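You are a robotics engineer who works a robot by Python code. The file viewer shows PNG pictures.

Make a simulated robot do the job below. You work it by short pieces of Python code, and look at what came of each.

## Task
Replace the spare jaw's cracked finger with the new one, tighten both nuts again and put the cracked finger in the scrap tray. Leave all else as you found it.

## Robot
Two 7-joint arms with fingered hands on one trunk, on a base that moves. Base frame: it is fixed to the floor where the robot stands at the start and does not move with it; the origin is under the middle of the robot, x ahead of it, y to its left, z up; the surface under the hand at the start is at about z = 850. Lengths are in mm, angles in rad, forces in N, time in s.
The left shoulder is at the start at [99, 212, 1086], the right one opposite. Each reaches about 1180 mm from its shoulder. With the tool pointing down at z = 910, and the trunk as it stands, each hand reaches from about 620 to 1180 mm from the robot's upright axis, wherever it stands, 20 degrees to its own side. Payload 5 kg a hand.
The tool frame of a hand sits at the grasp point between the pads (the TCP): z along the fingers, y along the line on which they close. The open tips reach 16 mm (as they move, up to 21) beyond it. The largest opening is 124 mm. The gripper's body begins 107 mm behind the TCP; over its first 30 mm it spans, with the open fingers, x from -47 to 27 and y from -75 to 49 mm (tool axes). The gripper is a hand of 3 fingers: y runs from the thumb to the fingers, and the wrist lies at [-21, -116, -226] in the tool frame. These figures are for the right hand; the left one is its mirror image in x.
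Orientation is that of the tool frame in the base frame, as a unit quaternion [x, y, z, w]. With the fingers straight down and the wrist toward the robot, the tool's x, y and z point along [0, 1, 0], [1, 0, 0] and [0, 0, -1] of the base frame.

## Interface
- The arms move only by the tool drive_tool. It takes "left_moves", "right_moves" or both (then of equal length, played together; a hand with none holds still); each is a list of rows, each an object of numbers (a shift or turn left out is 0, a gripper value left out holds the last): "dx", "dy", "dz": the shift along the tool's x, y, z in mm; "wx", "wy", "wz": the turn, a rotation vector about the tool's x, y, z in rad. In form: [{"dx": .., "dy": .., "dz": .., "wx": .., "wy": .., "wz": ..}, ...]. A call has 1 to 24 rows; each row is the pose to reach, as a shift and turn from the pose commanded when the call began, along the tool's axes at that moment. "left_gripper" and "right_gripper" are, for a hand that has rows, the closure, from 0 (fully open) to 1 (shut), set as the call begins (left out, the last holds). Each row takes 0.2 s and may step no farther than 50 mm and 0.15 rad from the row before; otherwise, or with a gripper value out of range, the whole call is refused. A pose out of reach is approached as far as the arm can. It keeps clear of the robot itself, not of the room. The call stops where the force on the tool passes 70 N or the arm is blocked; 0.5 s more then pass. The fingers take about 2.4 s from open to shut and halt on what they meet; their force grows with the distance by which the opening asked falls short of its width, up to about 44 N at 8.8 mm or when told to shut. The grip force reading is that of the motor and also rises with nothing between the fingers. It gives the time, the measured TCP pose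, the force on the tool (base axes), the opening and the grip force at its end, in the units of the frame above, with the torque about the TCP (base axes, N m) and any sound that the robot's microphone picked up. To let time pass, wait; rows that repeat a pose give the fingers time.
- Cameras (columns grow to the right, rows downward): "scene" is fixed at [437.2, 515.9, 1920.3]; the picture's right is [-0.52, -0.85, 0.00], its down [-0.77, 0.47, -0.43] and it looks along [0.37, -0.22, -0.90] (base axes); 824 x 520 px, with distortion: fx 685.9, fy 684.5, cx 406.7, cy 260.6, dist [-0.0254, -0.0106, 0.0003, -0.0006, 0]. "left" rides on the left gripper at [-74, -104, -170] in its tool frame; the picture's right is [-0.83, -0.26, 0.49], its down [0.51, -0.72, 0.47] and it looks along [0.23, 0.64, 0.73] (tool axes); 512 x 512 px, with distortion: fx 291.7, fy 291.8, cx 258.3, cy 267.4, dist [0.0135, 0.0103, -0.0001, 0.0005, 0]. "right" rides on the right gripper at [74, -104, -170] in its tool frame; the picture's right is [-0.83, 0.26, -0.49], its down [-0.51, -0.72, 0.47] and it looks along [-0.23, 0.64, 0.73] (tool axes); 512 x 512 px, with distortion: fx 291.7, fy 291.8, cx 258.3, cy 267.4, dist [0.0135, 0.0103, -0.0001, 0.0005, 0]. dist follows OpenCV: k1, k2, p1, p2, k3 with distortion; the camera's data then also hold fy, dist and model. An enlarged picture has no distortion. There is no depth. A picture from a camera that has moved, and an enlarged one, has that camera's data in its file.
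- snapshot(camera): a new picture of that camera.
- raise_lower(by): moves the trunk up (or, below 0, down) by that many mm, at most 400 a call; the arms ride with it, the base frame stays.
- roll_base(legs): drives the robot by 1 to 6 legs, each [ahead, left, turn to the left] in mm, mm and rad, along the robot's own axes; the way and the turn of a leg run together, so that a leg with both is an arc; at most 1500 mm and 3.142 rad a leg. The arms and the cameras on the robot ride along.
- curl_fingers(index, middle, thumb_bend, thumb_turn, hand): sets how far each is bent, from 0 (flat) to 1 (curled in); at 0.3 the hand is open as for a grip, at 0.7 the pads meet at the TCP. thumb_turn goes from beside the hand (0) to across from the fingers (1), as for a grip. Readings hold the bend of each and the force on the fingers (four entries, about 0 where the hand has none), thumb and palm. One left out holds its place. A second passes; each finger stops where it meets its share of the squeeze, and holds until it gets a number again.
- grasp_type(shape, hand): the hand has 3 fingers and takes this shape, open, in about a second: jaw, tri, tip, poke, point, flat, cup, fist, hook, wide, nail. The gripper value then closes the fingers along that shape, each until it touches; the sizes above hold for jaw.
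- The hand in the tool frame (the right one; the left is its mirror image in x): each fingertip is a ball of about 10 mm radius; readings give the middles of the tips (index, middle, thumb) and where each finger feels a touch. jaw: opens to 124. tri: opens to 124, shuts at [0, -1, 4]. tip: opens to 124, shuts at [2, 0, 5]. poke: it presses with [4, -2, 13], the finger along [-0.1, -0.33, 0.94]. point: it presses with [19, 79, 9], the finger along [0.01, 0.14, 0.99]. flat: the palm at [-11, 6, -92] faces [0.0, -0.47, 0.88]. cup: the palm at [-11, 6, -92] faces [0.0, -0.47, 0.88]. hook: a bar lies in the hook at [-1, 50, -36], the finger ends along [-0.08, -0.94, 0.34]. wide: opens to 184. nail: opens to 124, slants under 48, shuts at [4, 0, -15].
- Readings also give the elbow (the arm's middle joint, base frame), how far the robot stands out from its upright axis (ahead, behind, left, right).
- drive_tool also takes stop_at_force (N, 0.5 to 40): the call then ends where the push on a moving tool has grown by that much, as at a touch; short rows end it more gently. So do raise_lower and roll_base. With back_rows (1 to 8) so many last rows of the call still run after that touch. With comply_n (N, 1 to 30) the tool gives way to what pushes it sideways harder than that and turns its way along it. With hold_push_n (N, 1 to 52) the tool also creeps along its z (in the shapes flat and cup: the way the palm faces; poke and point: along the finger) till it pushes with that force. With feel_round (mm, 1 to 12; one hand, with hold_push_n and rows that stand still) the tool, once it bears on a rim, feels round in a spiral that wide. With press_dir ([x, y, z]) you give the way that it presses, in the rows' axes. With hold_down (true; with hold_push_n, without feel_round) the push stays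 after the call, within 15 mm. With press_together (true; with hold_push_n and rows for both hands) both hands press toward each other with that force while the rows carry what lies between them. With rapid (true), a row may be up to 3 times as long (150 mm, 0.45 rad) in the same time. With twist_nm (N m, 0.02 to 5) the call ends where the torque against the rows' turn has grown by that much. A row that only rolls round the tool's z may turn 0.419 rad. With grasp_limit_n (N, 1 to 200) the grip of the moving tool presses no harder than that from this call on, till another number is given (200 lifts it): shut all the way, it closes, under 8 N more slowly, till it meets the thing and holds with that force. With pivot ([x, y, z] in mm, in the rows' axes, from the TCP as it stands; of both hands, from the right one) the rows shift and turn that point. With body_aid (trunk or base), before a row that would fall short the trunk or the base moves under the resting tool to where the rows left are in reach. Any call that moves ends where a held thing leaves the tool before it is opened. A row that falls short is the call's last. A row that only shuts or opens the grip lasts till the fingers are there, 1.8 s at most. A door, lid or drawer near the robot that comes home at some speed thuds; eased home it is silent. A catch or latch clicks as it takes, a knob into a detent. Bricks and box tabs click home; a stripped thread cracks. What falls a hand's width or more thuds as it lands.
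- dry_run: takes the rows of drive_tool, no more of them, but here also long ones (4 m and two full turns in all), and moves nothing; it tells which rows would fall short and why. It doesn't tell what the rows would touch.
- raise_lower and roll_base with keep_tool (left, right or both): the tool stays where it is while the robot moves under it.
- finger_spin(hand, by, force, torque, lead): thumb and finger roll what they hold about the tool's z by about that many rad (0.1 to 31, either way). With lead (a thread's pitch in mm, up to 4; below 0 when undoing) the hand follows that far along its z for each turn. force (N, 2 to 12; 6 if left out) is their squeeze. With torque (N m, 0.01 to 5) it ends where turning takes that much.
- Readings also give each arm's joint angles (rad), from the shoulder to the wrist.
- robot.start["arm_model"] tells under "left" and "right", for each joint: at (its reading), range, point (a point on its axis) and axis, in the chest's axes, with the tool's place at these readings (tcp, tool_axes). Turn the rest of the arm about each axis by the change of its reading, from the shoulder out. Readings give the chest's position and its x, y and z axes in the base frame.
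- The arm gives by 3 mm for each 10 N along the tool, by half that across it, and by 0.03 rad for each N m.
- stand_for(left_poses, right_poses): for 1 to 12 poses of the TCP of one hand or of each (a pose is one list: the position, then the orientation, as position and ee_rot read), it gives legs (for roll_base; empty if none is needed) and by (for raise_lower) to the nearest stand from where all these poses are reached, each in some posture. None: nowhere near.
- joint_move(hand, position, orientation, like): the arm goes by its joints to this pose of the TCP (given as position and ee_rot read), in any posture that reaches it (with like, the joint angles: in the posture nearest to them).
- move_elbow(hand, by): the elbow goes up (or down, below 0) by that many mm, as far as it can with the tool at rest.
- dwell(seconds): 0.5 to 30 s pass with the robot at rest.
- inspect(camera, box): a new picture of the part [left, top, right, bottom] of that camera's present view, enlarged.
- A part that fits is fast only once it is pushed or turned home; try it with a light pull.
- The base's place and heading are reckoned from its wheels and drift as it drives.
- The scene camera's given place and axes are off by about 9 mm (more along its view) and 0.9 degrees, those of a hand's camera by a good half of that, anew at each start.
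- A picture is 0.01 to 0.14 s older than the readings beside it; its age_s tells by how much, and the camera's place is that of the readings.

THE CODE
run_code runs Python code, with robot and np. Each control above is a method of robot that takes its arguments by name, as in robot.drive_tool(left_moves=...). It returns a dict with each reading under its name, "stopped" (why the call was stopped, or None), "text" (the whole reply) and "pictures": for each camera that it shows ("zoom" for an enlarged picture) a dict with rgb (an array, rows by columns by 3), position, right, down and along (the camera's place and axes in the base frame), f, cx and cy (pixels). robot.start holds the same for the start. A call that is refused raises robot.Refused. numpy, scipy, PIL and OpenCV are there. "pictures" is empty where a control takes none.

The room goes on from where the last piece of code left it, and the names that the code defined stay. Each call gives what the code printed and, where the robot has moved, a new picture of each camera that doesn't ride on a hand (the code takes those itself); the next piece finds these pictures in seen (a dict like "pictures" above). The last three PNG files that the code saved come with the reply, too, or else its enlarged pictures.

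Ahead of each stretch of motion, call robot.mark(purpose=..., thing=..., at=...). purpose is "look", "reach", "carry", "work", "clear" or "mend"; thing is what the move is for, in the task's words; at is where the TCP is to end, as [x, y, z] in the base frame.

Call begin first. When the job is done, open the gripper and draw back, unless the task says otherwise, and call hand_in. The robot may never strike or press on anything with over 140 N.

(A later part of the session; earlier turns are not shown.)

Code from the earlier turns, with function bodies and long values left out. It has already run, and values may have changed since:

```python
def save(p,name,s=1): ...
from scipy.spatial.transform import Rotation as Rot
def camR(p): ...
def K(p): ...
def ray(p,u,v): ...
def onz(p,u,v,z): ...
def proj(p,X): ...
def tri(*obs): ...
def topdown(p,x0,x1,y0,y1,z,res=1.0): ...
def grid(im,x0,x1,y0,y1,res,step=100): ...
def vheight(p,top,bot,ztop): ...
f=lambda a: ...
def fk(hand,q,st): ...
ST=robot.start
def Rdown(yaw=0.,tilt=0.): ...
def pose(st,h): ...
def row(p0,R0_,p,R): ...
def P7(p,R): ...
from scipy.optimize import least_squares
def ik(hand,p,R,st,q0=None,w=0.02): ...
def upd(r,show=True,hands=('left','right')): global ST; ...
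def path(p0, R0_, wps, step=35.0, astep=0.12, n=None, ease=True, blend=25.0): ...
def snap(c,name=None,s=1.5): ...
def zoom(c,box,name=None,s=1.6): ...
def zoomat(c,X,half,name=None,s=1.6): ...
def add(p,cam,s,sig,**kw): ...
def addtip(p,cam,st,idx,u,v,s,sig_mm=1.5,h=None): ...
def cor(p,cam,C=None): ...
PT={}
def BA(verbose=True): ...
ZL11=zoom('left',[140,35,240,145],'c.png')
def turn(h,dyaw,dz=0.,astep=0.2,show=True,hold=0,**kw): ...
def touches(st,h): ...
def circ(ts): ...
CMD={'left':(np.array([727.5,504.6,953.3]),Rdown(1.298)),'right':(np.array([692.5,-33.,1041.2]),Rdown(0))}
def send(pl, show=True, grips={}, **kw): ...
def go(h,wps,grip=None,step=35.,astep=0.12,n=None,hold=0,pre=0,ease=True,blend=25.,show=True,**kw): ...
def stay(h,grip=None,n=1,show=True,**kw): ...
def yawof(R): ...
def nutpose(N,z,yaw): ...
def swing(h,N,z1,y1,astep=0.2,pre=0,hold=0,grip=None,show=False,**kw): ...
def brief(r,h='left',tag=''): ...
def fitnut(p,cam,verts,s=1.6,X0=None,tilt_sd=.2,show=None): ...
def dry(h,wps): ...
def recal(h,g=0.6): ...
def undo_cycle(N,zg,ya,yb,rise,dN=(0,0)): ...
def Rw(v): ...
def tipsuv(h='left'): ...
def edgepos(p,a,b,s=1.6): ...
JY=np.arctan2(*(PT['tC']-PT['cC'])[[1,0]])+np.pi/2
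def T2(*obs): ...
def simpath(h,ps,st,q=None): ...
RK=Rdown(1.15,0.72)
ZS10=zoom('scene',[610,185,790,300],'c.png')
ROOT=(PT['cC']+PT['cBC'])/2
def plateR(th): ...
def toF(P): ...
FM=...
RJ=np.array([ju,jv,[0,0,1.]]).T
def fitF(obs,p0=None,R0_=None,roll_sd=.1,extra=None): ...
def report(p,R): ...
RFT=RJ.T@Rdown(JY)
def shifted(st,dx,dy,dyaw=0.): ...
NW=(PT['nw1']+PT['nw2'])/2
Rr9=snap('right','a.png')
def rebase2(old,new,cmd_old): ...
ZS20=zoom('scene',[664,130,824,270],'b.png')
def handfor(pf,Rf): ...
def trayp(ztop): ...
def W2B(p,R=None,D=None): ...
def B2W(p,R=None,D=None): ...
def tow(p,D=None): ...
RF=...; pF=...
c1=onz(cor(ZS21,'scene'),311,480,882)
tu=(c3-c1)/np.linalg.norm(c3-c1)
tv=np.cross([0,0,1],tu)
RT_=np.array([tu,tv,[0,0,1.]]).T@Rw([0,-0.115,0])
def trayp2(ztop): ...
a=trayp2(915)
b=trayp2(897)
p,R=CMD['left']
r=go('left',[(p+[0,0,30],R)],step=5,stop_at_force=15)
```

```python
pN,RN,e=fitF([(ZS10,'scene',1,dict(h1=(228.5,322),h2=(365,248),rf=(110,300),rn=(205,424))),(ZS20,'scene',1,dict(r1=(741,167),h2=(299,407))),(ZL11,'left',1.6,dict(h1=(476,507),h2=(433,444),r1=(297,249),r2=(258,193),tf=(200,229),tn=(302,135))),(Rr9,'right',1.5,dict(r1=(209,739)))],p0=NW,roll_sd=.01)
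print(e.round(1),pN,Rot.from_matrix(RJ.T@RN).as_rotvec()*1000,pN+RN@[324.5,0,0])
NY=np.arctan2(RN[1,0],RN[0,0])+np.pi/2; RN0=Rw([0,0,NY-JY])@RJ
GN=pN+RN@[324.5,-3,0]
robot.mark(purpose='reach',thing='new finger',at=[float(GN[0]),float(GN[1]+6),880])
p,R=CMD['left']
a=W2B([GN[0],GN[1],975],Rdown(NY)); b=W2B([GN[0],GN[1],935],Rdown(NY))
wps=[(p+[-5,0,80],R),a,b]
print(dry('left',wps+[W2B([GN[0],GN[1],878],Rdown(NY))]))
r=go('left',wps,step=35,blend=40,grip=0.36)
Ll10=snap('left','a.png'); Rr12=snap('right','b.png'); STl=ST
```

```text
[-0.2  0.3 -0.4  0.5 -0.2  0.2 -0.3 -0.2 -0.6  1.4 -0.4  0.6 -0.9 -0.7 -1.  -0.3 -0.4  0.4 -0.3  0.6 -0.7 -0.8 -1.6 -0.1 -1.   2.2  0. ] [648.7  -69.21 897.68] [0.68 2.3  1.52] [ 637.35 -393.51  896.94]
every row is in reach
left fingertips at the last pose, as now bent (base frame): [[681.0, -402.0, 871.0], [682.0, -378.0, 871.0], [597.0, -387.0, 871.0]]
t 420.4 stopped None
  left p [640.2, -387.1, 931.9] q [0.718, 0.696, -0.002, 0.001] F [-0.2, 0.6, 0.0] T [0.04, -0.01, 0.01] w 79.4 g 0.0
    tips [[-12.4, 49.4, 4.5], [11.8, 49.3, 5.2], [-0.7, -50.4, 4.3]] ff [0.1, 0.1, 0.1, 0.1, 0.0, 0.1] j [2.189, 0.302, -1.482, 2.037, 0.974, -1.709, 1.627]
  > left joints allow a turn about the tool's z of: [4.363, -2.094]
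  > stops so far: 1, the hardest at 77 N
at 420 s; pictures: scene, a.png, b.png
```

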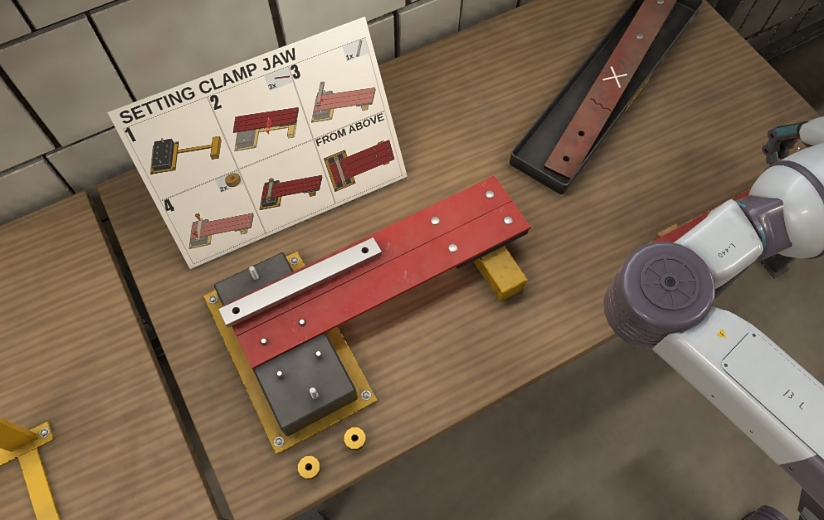

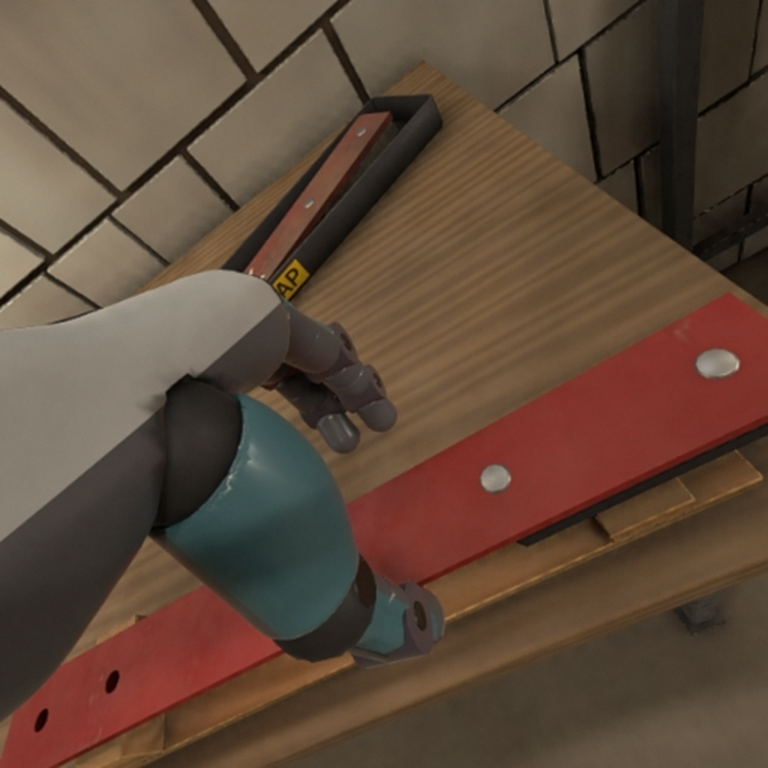

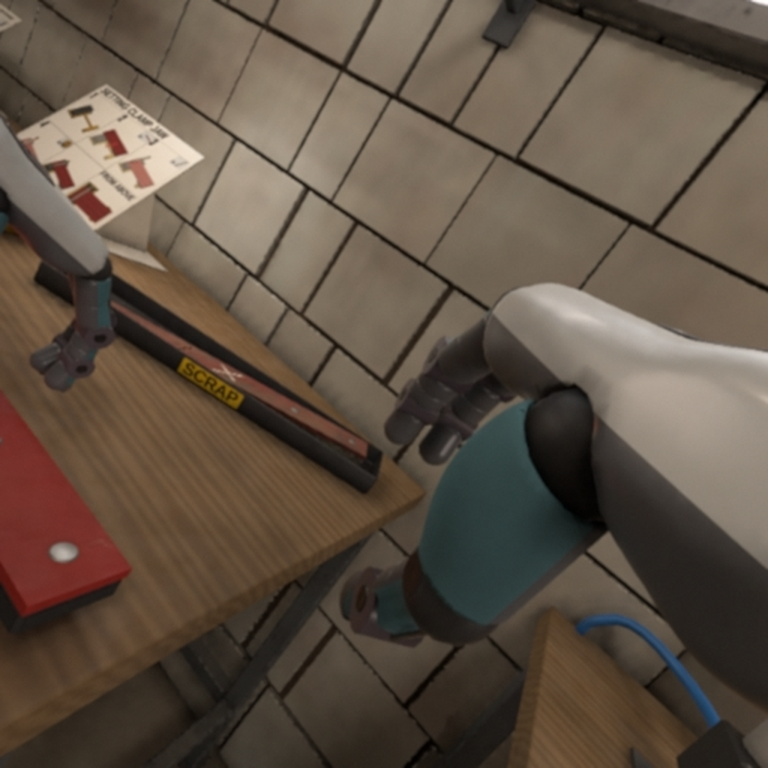

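```python
ZL36=zoom('left',[310,190,512,400],'a.png'); ZL37=zoom('left',[0,390,160,512],'b.png')
pN2,RN2,e=fitF([(Ll10,'left',1.5,dict(h1=(41.5,719),h2=(112,681.5),r1=(496,478),r2=(717,363),tf=(730,293))),(Rr12,'right',1.5,dict(r2=(63,551),tf=(131,568),tn=(21,612)))],p0=W2B(pN),R0_=RN,roll_sd=.01)
print(e.round(1),pN2,W2B(pN),Rot.from_matrix(RJ.T@RN2).as_rotvec()*1000,pN2+RN2@[324.5,0,0],W2B(pN+RN@[324.5,0,0]))
q=cor(Ll10,'left')
for z in(856,860,864,868): print(z,RN2.T@(onz(q,761/1.5,476/1.5,z)-pN2),RN2.T@(onz(q,300/1.5,683/1.5,z)-pN2))
```

```text
[-0.2 -0.1 -0.1 -0.3 -0.1  1.9  0.4  3.2  1.3  0.3 -0.4  1.5  1.2 -0.4  2.3 -1.8  1.8] [652.38 -63.26 900.27] [650.44 -63.74 897.68] [59.6   4.46  0.72] [ 640.82 -387.55  898.83] [ 640.23 -388.07  896.94]
856 [475.01 -38.07 -39.97] [208.11 -38.88 -41.1 ]
860 [473.75 -38.81 -35.92] [211.18 -39.61 -37.04]
864 [472.5  -39.56 -31.87] [214.25 -40.35 -32.98]
868 [471.25 -40.31 -27.83] [217.32 -41.08 -28.91]
at 420 s; pictures: a.png, b.png
```

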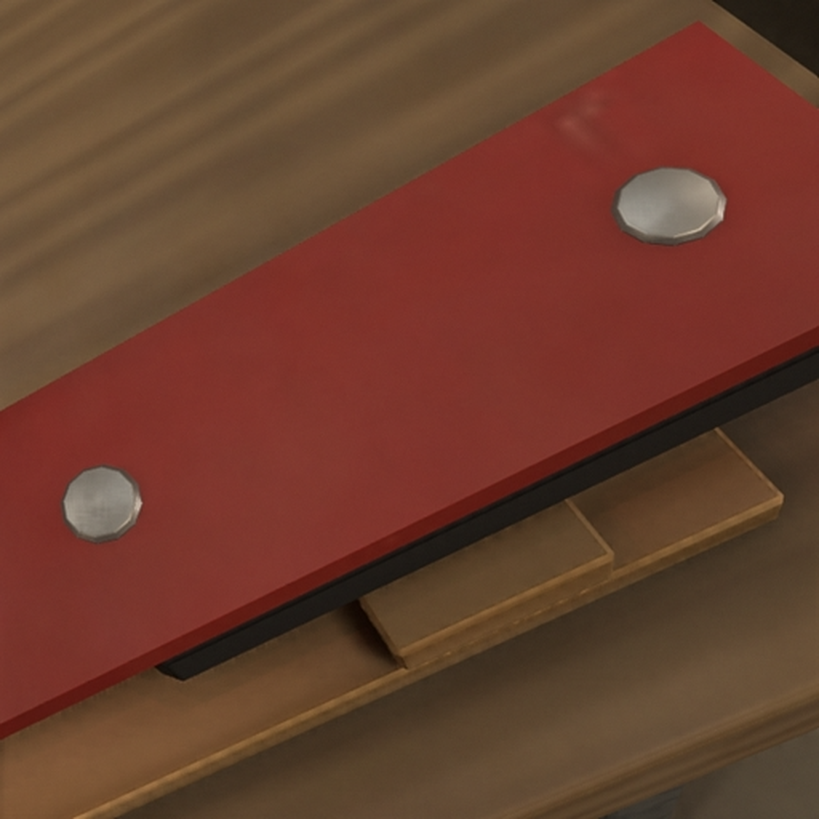

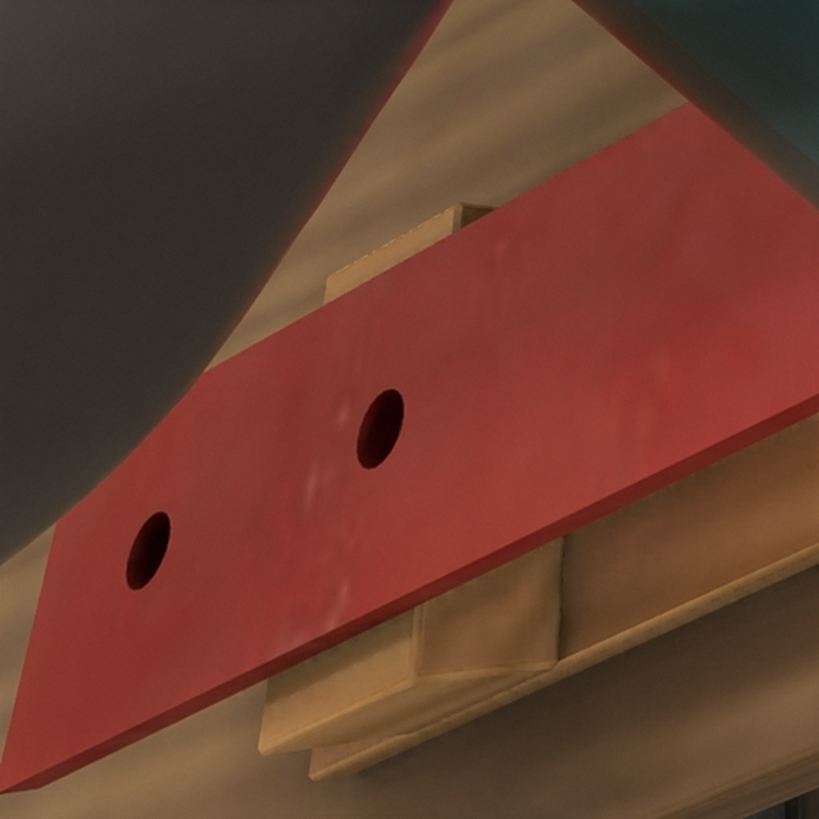

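```python
pN2,RN2,e=fitF([(ZL36,'left',1.6,dict(r1=(102,503),r2=(670,206),tf=(700,21))),(ZL37,'left',1.6,dict(h1=(148,550),h2=(380,428)))],p0=W2B(pN),R0_=RN0,roll_sd=.002)
print(e.round(1),pN2,Rot.from_matrix(RJ.T@RN2).as_rotvec()*1000,pN2+RN2@[324.5,0,0])
NY2=np.arctan2(RN2[1,0],RN2[0,0])+np.pi/2
GN=pN2+RN2@[324.5,-3,0]; GN[2]=880.5
CMD['left']=(CMD['left'][0]+[1.8,0.5,-2.5],CMD['left'][1]); print(CMD['left'][0],GN)
r=go('left',[(GN,Rdown(NY2))],step=12,stop_at_force=6)
if not r['stopped']:
    r=stay('left',grip=1.0,n=4,grasp_limit_n=28)
p,R=pose(ST,'left'); print('TCP in finger',RN2.T@(p-pN2))
Ll11=snap('left','a.png')
```

```text
[ 0.2  0.  -0.3  0.1  0.1 -0.1  0.  -0.1 -0.   0.1 -0. ] [651.05 -64.17 900.51] [-0.17  3.92  7.62] [ 641.69 -388.53  899.24]
[ 639.03 -387.48  932.5 ] [ 638.69 -388.44  880.5 ]
t 423.1 stopped None
  left p [639.9, -391.0, 880.5] q [0.718, 0.696, -0.002, 0.001] F [-0.1, -0.2, -0.7] T [0.01, -0.02, 0.02] w 79.4 g 0.0
    tips [[-12.4, 49.4, 4.5], [11.8, 49.3, 5.2], [-0.7, -50.4, 4.3]] ff [0.0, 0.0, 0.0, 0.0, 0.0, 0.0] j [2.131, 0.3, -1.541, 2.039, 0.894, -1.676, 1.655]
  > left joints allow a turn about the tool's z of: [4.363, -1.396]
  > stops so far: 1, the hardest at 77 N
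t 425.8 stopped None
  left p [638.9, -389.8, 878.0] q [0.718, 0.696, -0.001, 0.0] F [-4.4, 0.0, 1.2] T [-0.03, -0.07, 0.01] w 36.1 g 28.0
    tips [[-11.9, 27.0, 3.5], [12.1, 18.6, 1.8], [-0.8, -27.6, 3.2]] ff [13.5, 9.8, 0.1, 0.0, 27.2, 0.0] j [2.128, 0.3, -1.545, 2.042, 0.888, -1.674, 1.658]
  > left_touch: [[-13.2, 30.5, -12.0], [11.7, 30.5, -11.7], [-0.7, -26.9, -11.3]]
  > left joints allow a turn about the tool's z of: [4.363, -1.396]
  > stops so far: 1, the hardest at 77 N
TCP in finger [325.94  -2.75 -21.23]
at 426 s; pictures: scene, a.png
```

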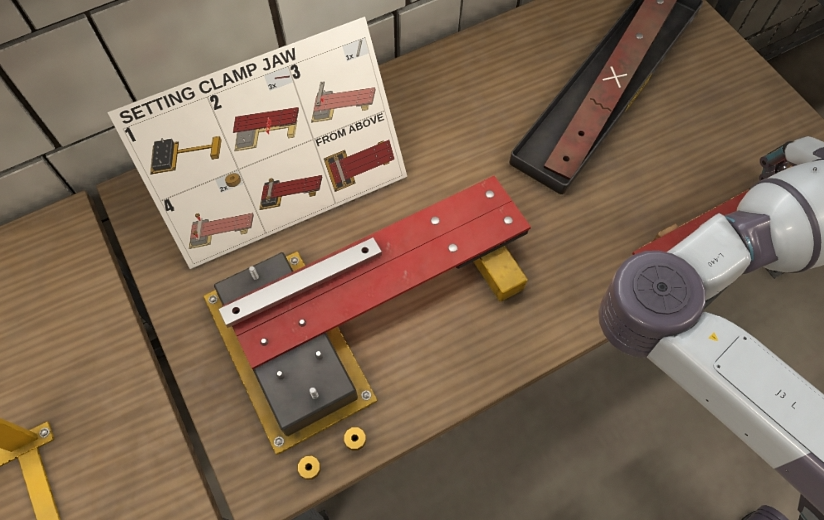

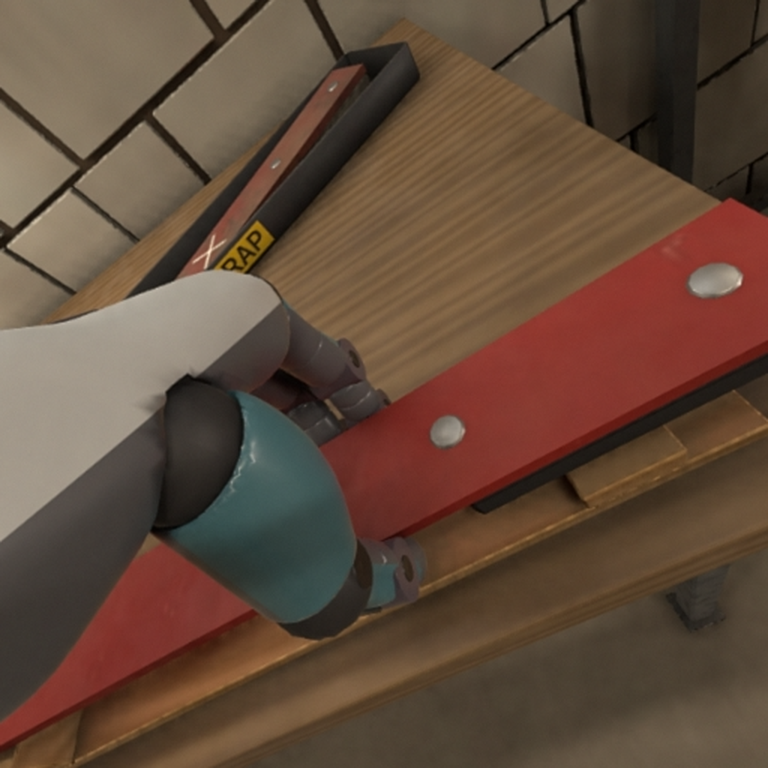

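```python
robot.mark(purpose='carry',thing='new finger',at=[770,243,975])
p,R=CMD['left']
r=go('left',[(p+[0,0,28],R)],step=6,hold=2)
Ll12=snap('left','a.png'); Rr13=snap('right','b.png')
```

```text
t 428.6 stopped None
  left p [639.6, -389.1, 908.9] q [0.718, 0.696, -0.002, 0.0] F [-0.8, 0.4, -20.7] T [-0.05, 0.07, 0.03] w 34.7 g 27.7
    tips [[-12.7, 28.4, 3.8], [11.9, 20.2, 2.4], [-0.8, -27.6, 3.2]] ff [15.8, 13.9, 0.0, 0.1, 28.9, 0.1] j [2.159, 0.3, -1.508, 2.04, 0.937, -1.696, 1.642]
  > left_touch: [[-12.7, 31.4, -11.8], [10.8, 31.8, -11.4], [-1.0, -26.2, -10.6]]
  > left joints allow a turn about the tool's z of: [4.363, -2.094]
  > stops so far: 1, the hardest at 77 N
at 429 s; pictures: scene, a.png, b.png
```

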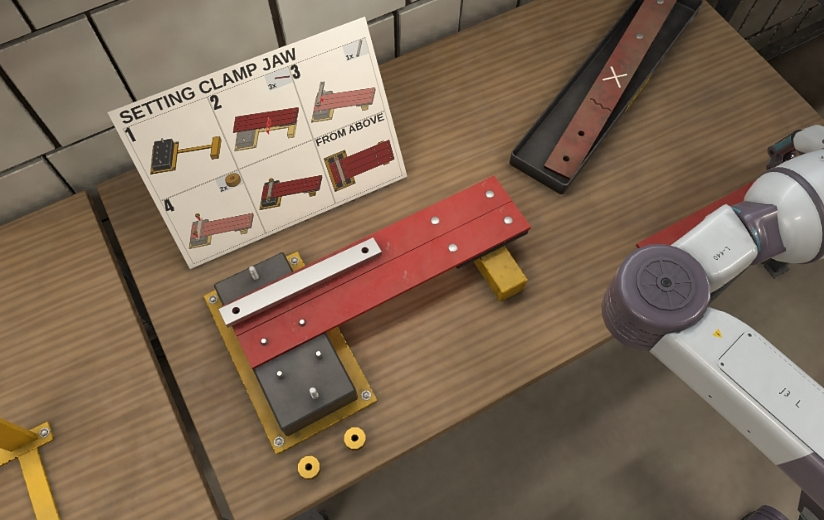

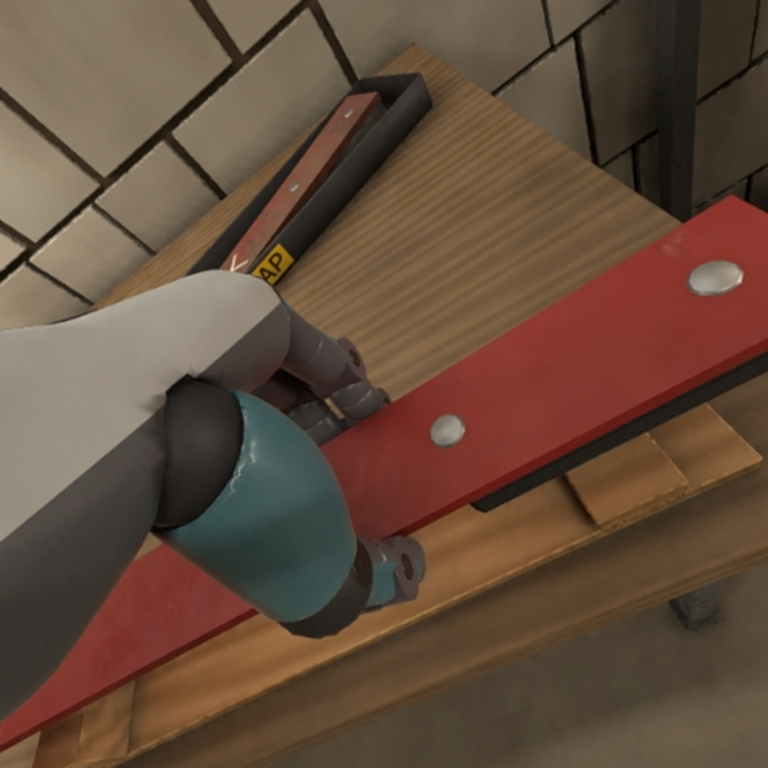

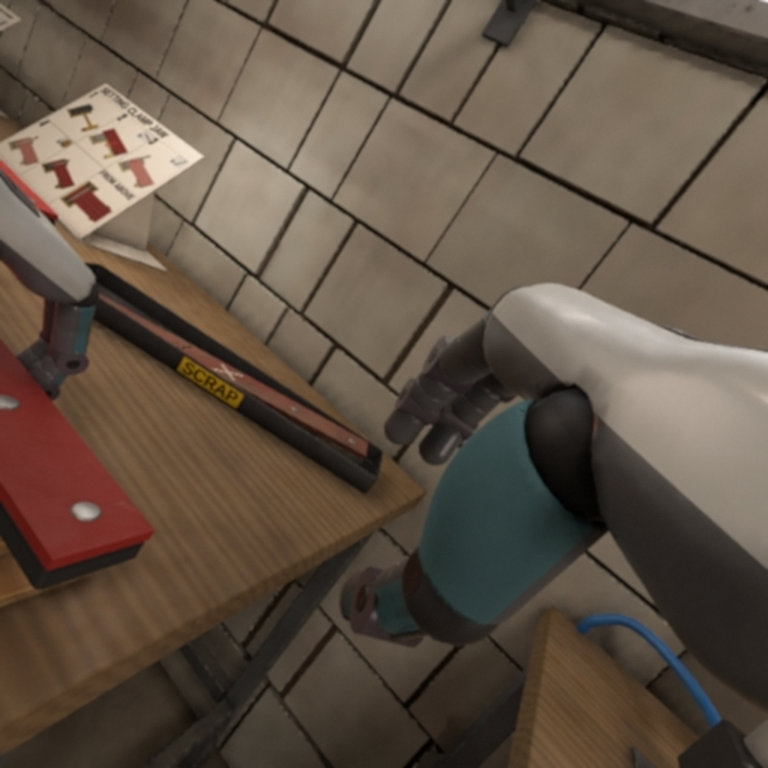

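```python
p,R=CMD['left']
r=go('left',[(p+[5,10,68],R),([768,-4,978],Rdown(JY+0.006))],step=32,blend=35)
STk=ST; cmd_old=dict(CMD)
if not r['stopped'] and r['left_ft_force'][2]<-17:
    r=upd(robot.roll_base(legs=[[2,249,-0.005]])); print(ST['robot x, y, heading'],ST['chest position'])
    rebase2(STk,ST,cmd_old); print(CMD['left'][0],CMD['right'][0])
    Ll13=snap('left','a.png'); ZS23=zoom('scene',[215,270,415,410],'b.png'); STm=ST; ZL38=zoom('left',[250,100,512,400],'c.png')
```

```text
t 432.5 stopped None
  left p [770.6, -4.9, 977.5] q [0.718, 0.696, 0.002, 0.001] F [0.0, 0.7, -20.8] T [0.01, 0.05, -0.01] w 34.7 g 28.2
    tips [[-12.7, 28.4, 3.8], [11.9, 20.2, 2.4], [-0.8, -27.6, 3.2]] ff [15.8, 13.8, 0.0, 0.0, 28.9, 0.1] j [2.073, 0.993, -1.241, 1.967, 1.1, -1.415, 0.906]
  > left_touch: [[-13.1, 32.2, -11.9], [11.3, 31.2, -10.5], [-1.8, -26.1, -10.9]]
  > left joints allow a turn about the tool's z of: [3.665, -2.269]
  > stops so far: 1, the hardest at 77 N
t 435.2 stopped None
  left p [773.4, 243.4, 977.7] q [0.72, 0.694, 0.001, 0.0] F [0.0, 0.7, -19.3] T [-0.06, 0.06, 0.01] w 34.7 g 28.2
    tips [[-12.7, 28.4, 3.8], [11.9, 20.2, 2.4], [-0.8, -27.6, 3.2]] ff [15.7, 13.7, 0.1, 0.1, 28.9, 0.0] j [2.073, 0.993, -1.239, 1.967, 1.1, -1.415, 0.906]
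  right p [661.5, -435.7, 1059.0] q [0.466, 0.834, 0.258, 0.146] F [-0.5, 0.0, 1.1] T [-0.02, -0.02, 0.01] w 68.4 g 0.0
    tips [[8.1, 44.1, 5.3], [-16.1, 44.0, 5.6], [-0.3, -45.7, 3.5]] ff [0.0, 0.0, 0.0, 0.0, 0.0, 0.1] j [2.356, 1.723, -1.58, 2.065, 2.019, -0.522, -0.41]
  > left_touch: [[-13.1, 31.8, -12.0], [10.9, 32.6, -11.7], [-0.9, -26.1, -11.0]]
  > stops so far: 1, the hardest at 77 N
[-1.0, 6.0, -0.0] [79.9, 4.9, 1125.5]
dyaw [-0.01 -0.   -0.01 -0.01]
[770.81 244.32 978.2 ] [ 660.   -434.39 1060.3 ]
at 435 s; pictures: scene, a.png, b.png, c.png
```

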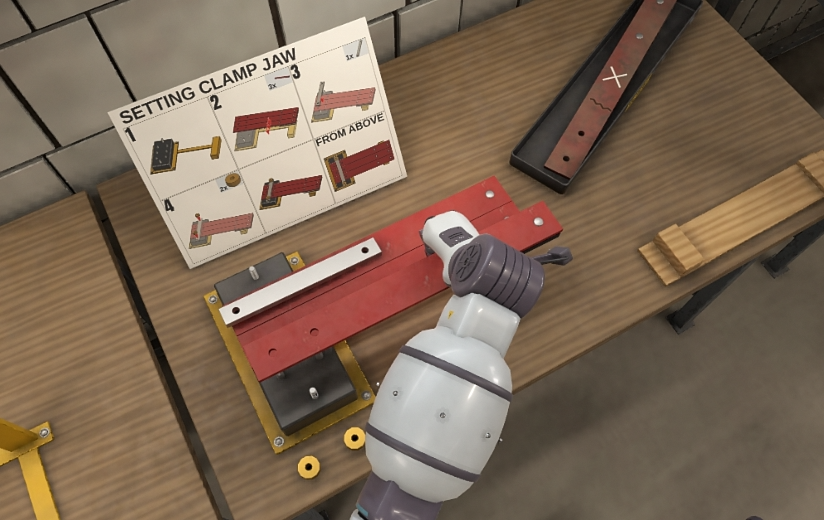

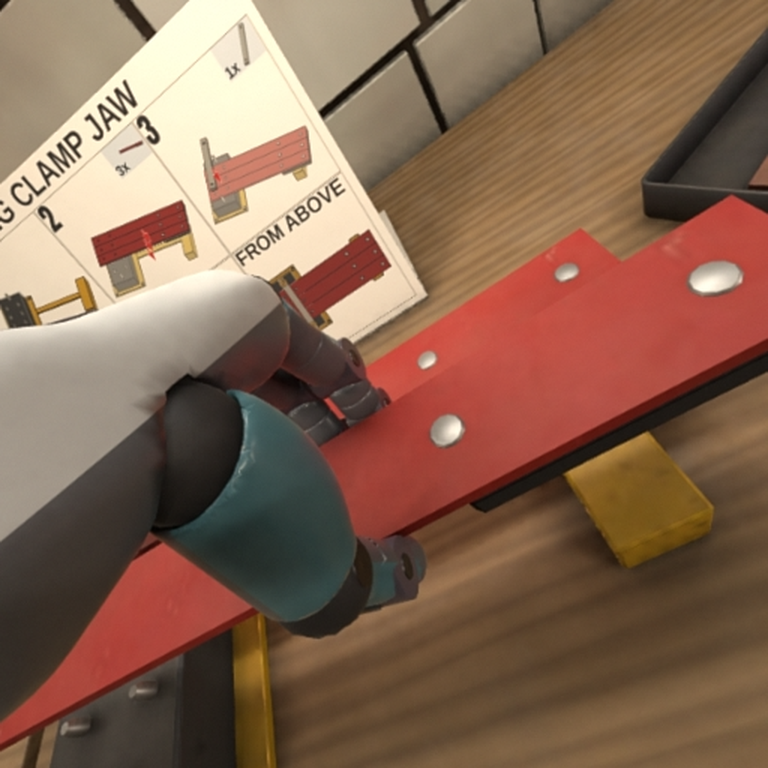

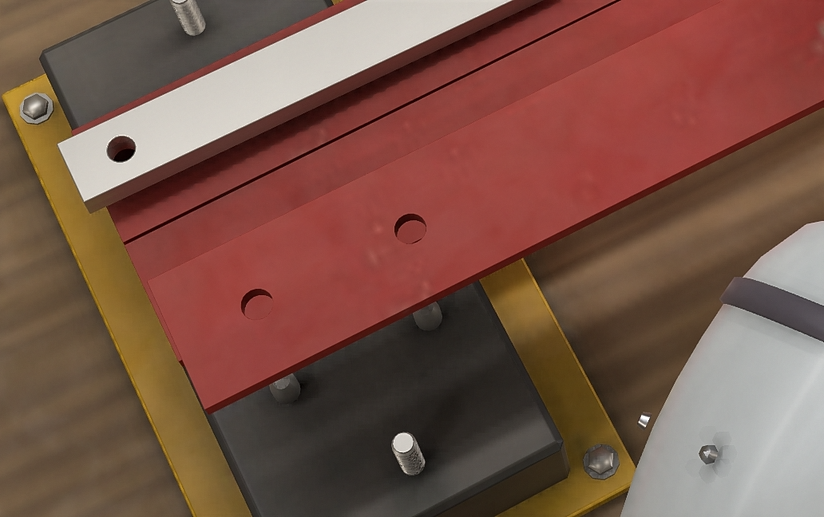

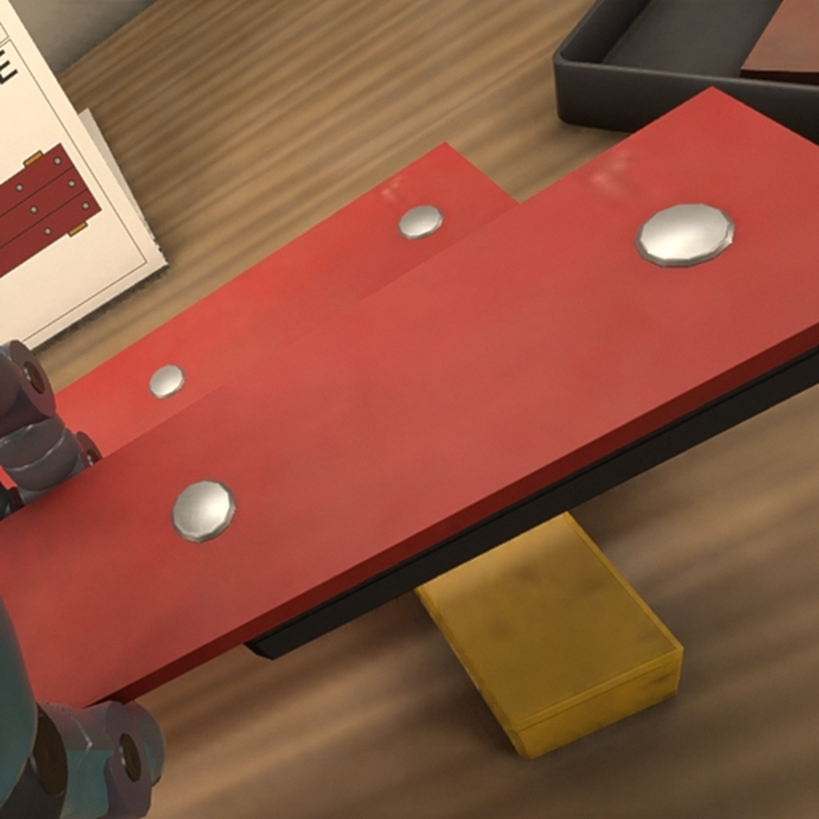

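```python
ZL39=zoom('left',[0,400,150,512],'a.png'); ZS24=zoom('scene',[460,160,590,270],'b.png')
```

```text
at 435 s; pictures: a.png, b.png
```

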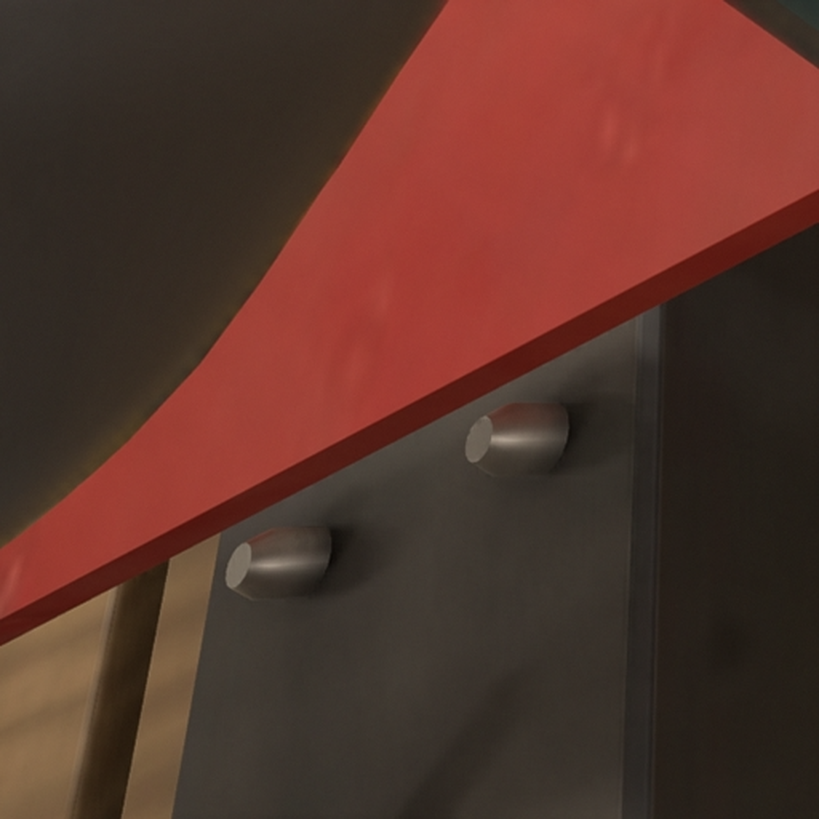

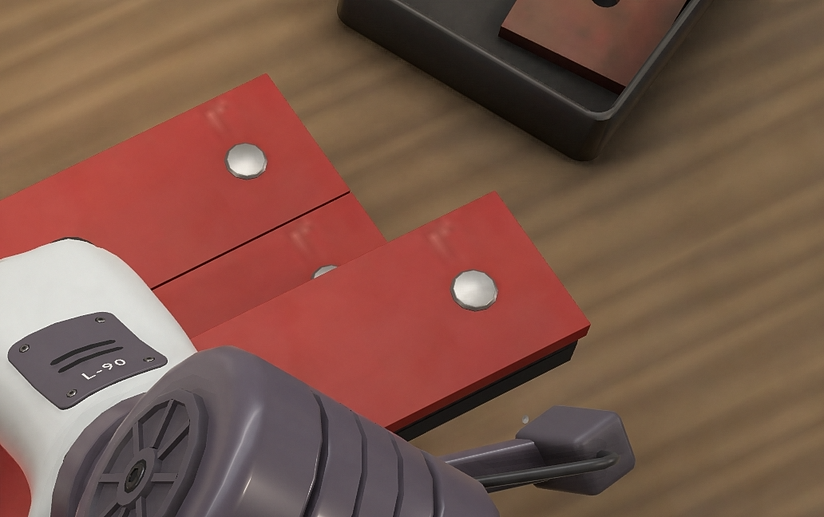

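```python
def fitdrift(obs):
    def res(x):
        D=dict(piv=np.array([770.,300,0]),t=np.array([x[0],x[1],x[2]]),yaw=x[3]/1000); out=[]
        for p,c,s,d in obs:
            q=cor(tow(p,D),c); X=np.array([PT[k] for k in d]); V=(np.array(list(d.values()),float)+.5)/s-.5
            out.append(((proj(q,X)-V)*np.linalg.norm(X-q['position'],axis=1)[:,None]/q['f']).ravel())
        return np.r_[np.concatenate(out),x[2]/1.5]
    s_=least_squares(res,np.zeros(4)); x=s_.x; print('drift',x,'res',s_.fun.round(1))
    return dict(piv=np.array([770.,300,0]),t=np.array([x[0],x[1],0.]),yaw=x[3]/1000)
DOBS=[(ZL38,'left',1.6,dict(rA1=(167,381),rA2=(420,222),tA=(446,142))),(ZL39,'left',1.6,dict(pC1=(238,565),pC2=(479,439)))]
DRIFT=fitdrift(DOBS)
p,R=B2W(*pose(ST,'left'))
pF,RF,e=fitF([(tow(ZL38),'left',1.6,dict(r1=(204,511),r2=(685,235),tf=(714,87))),(ZS23,'scene',1,dict(h1=(257,304),h2=(410.5,229),rn=(208,408),rf=(146,283))),(ZS24,'scene',1,dict(r2=(475,290),tf=(496,191),tn=(591,324)))],p0=ROOT+[0,0,80])
print(e.round(1)); report(pF,RF); print('TCP in finger',RF.T@(p-pF),Rot.from_matrix(RF.T@R@RFT.T).as_rotvec()*1000)
```

```text
drift [-1.53  6.03  1.74  5.84] res [-0.2  0.2 -0.2 -0.1  0.1  0.2  0.6 -0.3 -0.1  0.4  1.2]
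[ 0.4  0.1  0.4  0.4  0.2  0.2 -0.   0.3 -0.1 -0.  -1.   0.9  0.3 -0.7 -0.2 -0.2 -0.4 -0.6  0.4 -0.4 -0. ]
rot (roll,pitch,yaw) [-0.01 -0.   -0.01]
h1 [789.61 527.75 997.6 ] offset along,lat,z [ 5.75  5.89 79.98]
h2 [786.79 462.98 997.85] offset along,lat,z [ 5.75  5.43 80.23]
tn [740.1   56.28 999.7 ] offset along,lat,z [ 5.53  2.56 82.08]
TCP in finger [324.29  -2.21 -21.06] [10.09  5.35  0.93]
at 435 s; pictures: none, as the robot has not moved
```

```python
inp=R.T@(pF-p); inR=R.T@RF
def platepose(h1z,slope,lat=-0.5,yaw=-0.002,along=0.,roll=0.):
    Rf=RJ@Rw([0,0,yaw])@Rw([0,-slope,0])@Rw([roll,0,0])
    hb=ROOT+RJ@(FM['h1']+[along,lat,h1z-7])       # underside of hole 1
    return hb-Rf@(FM['h1']+[0,0,-7]),Rf
a=W2B(*handfor(*platepose(21,0.11))); print(a[0])
recal('left',0.6)
RK2=plateR(0.05)@RK
HOOK=np.array([780,96.5,967.])
b=W2B(HOOK+[-10,-95,4],RK2)
psR=path(*CMD['right'],[(b[0]+[-25,-110,55],RK2),b],step=38,blend=40); print(len(psR))
q=simpath('right',psR+[W2B(HOOK,RK2),W2B(HOOK+[0,0,-60],RK)],ST)
psL=path(*CMD['left'],[a],n=10); psL+=[psL[-1]]*(len(psR)-len(psL))
```

```text
[768.85 249.57 949.56]
15
[ 665. -416. 1058.] [ 2.36  1.7  -1.59  2.07  2.03 -0.51 -0.42] 0.0 0.0 [  72. -686. 1110.]
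[ 673. -383. 1055.] [ 2.35  1.65 -1.6   2.08  2.06 -0.49 -0.45] 0.0 0.0 [  95. -687. 1114.]
[ 682. -350. 1052.] [ 2.34  1.6  -1.61  2.08  2.1  -0.47 -0.49] 0.0 0.0 [ 120. -686. 1117.]
[ 690. -317. 1048.] [ 2.33  1.54 -1.62  2.08  2.14 -0.45 -0.54] 0.0 0.0 [ 146. -684. 1121.]
[ 699. -283. 1045.] [ 2.32  1.48 -1.62  2.07  2.18 -0.43 -0.59] 0.0 0.0 [ 175. -680. 1124.]
[ 707. -250. 1041.] [ 2.29  1.42 -1.61  2.06  2.23 -0.41 -0.64] 0.0 0.0 [ 204. -674. 1126.]
[ 716. -217. 1038.] [ 2.27  1.36 -1.6   2.04  2.28 -0.41 -0.7 ] 0.0 0.0 [ 235. -666. 1126.]
[ 724. -184. 1034.] [ 2.24  1.29 -1.57  2.02  2.32 -0.41 -0.75] 0.0 0.0 [ 265. -656. 1125.]
[ 733. -151. 1031.] [ 2.2   1.22 -1.55  1.98  2.36 -0.41 -0.81] 0.0 0.0 [ 297. -643. 1121.]
[ 741. -118. 1026.] [ 2.17  1.15 -1.52  1.95  2.39 -0.43 -0.86] 0.0 0.0 [ 327. -628. 1114.]
[ 749.  -86. 1017.] [ 2.16  1.08 -1.53  1.93  2.38 -0.4  -0.87] 0.0 0.0 [ 353. -612. 1111.]
[ 756.  -56. 1003.] [ 2.16  1.03 -1.57  1.92  2.35 -0.35 -0.84] 0.0 0.0 [ 376. -597. 1111.]
[763. -26. 988.] [ 2.17  0.97 -1.61  1.91  2.32 -0.29 -0.82] 0.0 0.0 [ 398. -580. 1111.]
[768.  -3. 976.] [ 2.18  0.92 -1.64  1.89  2.3  -0.25 -0.8 ] 0.0 0.0 [ 415. -566. 1111.]
[770.   8. 971.] [ 2.18  0.9  -1.65  1.89  2.29 -0.24 -0.79] 0.0 0.0 [ 422. -559. 1112.]
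[780. 103. 967.] [ 2.32  0.7  -1.85  1.84  2.32 -0.06 -0.71] 0.0 0.0 [ 482. -489. 1161.]
[780. 103. 907.] [ 2.09  0.72 -1.69  1.81  2.27 -0.06 -0.82] 0.0 0.0 [ 478. -495. 1075.]
at 435 s; pictures: none, as the robot has not moved
```

```python
robot.mark(purpose='carry',thing='new finger',at=[769,249,936])
r=send({'left':psL,'right':psR}); print(r['right_elbow'])
ZS15=zoom('scene',[235,300,385,410],'a.png'); Rr7=zoom('right',[110,170,330,450],'b.png'); ZL40=zoom('left',[250,100,512,400],'c.png')
```

```text
t 439.2 stopped None
  left p [769.9, 247.5, 950.5] q [0.717, 0.695, -0.032, 0.04] F [0.4, 0.2, -19.3] T [-0.03, 0.06, -0.02] w 34.7 g 28.1
    tips [[-12.7, 28.4, 3.8], [11.9, 19.8, 4.2], [0.1, -28.6, 2.6]] ff [15.2, 14.2, 0.0, 0.0, 28.8, 0.0] j [1.997, 1.051, -1.216, 1.983, 1.112, -1.293, 0.932]
  right p [775.0, 4.0, 970.4] q [0.192, 0.924, 0.322, 0.077] F [-0.3, -0.7, 0.2] T [-0.03, 0.02, 0.0] w 68.4 g 0.0
    tips [[8.1, 44.1, 5.3], [-16.1, 44.0, 5.6], [-0.3, -45.7, 3.5]] ff [0.1, 0.0, 0.0, 0.0, 0.1, 0.1] j [2.175, 0.902, -1.651, 1.88, 2.295, -0.237, -0.799]
  > left_touch: [[-13.5, 31.4, -12.3], [11.1, 31.6, -11.2], [-0.9, -25.6, -11.4]]
  > left joints allow a turn about the tool's z of: [3.665, -2.269]
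  > right joints allow a turn about the tool's z of: [0.698, -2.967]
  > stops so far: 1, the hardest at 77 N
[421.7, -560.9, 1107.9]
at 439 s; pictures: scene, a.png, b.png, c.png
```

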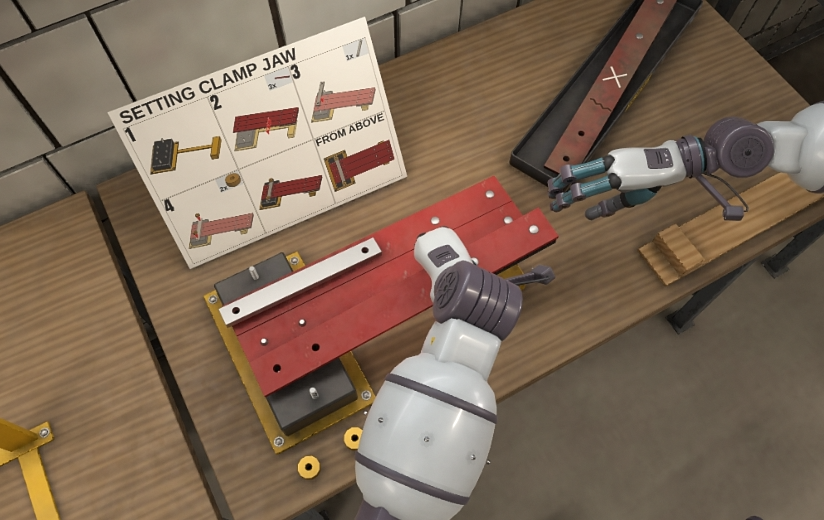

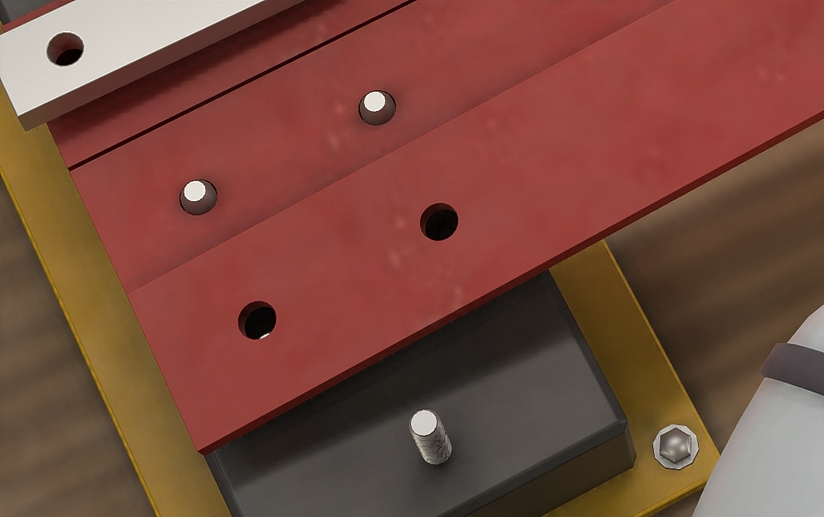

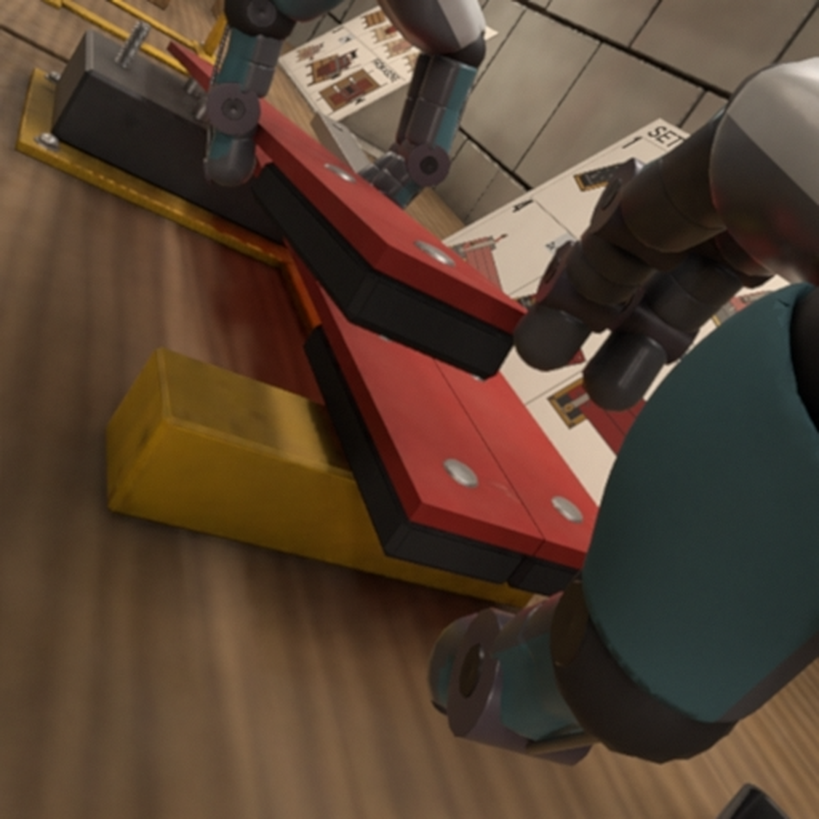

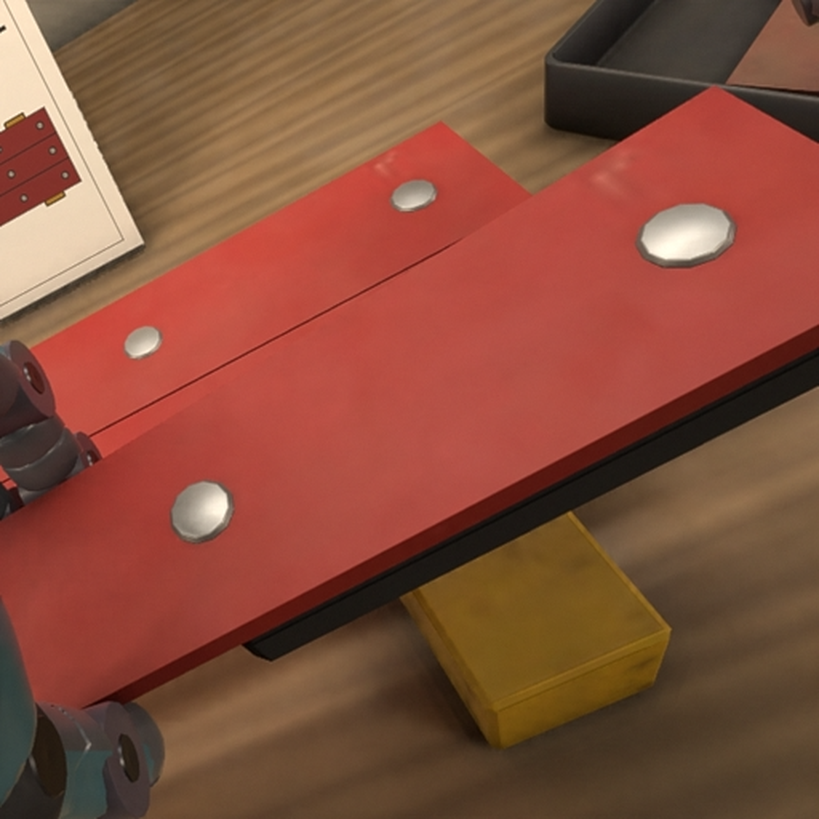

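```python
import inspect as _i
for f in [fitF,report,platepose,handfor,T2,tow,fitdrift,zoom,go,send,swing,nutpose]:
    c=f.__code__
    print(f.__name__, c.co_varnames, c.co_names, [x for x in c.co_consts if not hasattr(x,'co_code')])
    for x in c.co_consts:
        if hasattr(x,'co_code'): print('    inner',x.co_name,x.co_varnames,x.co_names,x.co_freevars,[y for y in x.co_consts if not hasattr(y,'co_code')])
Sa=zoom('scene',[235,300,385,410],'a.png')
Ra=zoom('right',[110,170,330,450],'b.png')
La=zoom('left',[250,100,512,400],'c.png')
```

```text
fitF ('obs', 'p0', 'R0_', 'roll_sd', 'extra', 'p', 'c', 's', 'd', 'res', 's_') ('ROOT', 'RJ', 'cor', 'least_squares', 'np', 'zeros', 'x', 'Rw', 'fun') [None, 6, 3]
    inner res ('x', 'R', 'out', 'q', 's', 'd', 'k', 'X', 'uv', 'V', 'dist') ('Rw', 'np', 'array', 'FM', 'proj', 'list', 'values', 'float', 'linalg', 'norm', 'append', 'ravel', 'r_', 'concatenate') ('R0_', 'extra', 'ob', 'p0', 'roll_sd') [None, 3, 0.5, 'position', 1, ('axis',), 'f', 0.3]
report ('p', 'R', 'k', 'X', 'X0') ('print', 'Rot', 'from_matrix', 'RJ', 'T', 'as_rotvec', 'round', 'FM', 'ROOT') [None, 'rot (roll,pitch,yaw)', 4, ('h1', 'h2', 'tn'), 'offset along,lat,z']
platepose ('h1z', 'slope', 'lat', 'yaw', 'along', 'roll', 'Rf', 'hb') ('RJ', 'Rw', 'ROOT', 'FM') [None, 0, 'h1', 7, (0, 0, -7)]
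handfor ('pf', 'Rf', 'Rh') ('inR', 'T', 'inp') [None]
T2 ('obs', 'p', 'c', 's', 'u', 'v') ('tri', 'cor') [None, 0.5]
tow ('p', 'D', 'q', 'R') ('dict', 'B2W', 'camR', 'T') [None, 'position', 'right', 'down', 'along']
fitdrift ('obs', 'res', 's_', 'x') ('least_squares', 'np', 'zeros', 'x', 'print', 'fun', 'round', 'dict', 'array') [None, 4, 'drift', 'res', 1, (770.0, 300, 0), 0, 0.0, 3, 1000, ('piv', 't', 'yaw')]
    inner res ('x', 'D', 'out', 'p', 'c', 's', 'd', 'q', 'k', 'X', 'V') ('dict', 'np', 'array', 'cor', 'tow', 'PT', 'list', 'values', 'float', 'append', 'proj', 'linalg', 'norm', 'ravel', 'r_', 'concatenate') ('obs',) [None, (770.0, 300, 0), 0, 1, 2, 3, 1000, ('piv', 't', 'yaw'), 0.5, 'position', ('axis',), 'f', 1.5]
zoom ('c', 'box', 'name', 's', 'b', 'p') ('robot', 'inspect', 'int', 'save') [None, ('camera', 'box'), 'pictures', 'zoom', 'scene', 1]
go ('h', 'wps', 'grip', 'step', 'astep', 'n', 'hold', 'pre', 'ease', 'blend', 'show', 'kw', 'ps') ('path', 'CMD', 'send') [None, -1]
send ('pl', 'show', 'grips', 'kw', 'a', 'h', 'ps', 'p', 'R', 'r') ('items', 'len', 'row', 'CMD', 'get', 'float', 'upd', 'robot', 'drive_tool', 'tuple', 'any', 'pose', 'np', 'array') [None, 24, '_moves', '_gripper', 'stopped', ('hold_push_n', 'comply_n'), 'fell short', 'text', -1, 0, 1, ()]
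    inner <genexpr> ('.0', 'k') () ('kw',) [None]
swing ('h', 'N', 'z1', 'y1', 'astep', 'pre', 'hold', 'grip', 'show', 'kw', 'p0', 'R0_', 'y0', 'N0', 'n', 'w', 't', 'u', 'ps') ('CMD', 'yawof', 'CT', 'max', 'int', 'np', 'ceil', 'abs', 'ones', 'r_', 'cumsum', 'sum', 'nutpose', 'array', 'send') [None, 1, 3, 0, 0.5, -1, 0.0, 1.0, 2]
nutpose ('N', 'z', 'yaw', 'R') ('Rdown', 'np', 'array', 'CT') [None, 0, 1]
at 439 s; pictures: a.png, b.png, c.png
```

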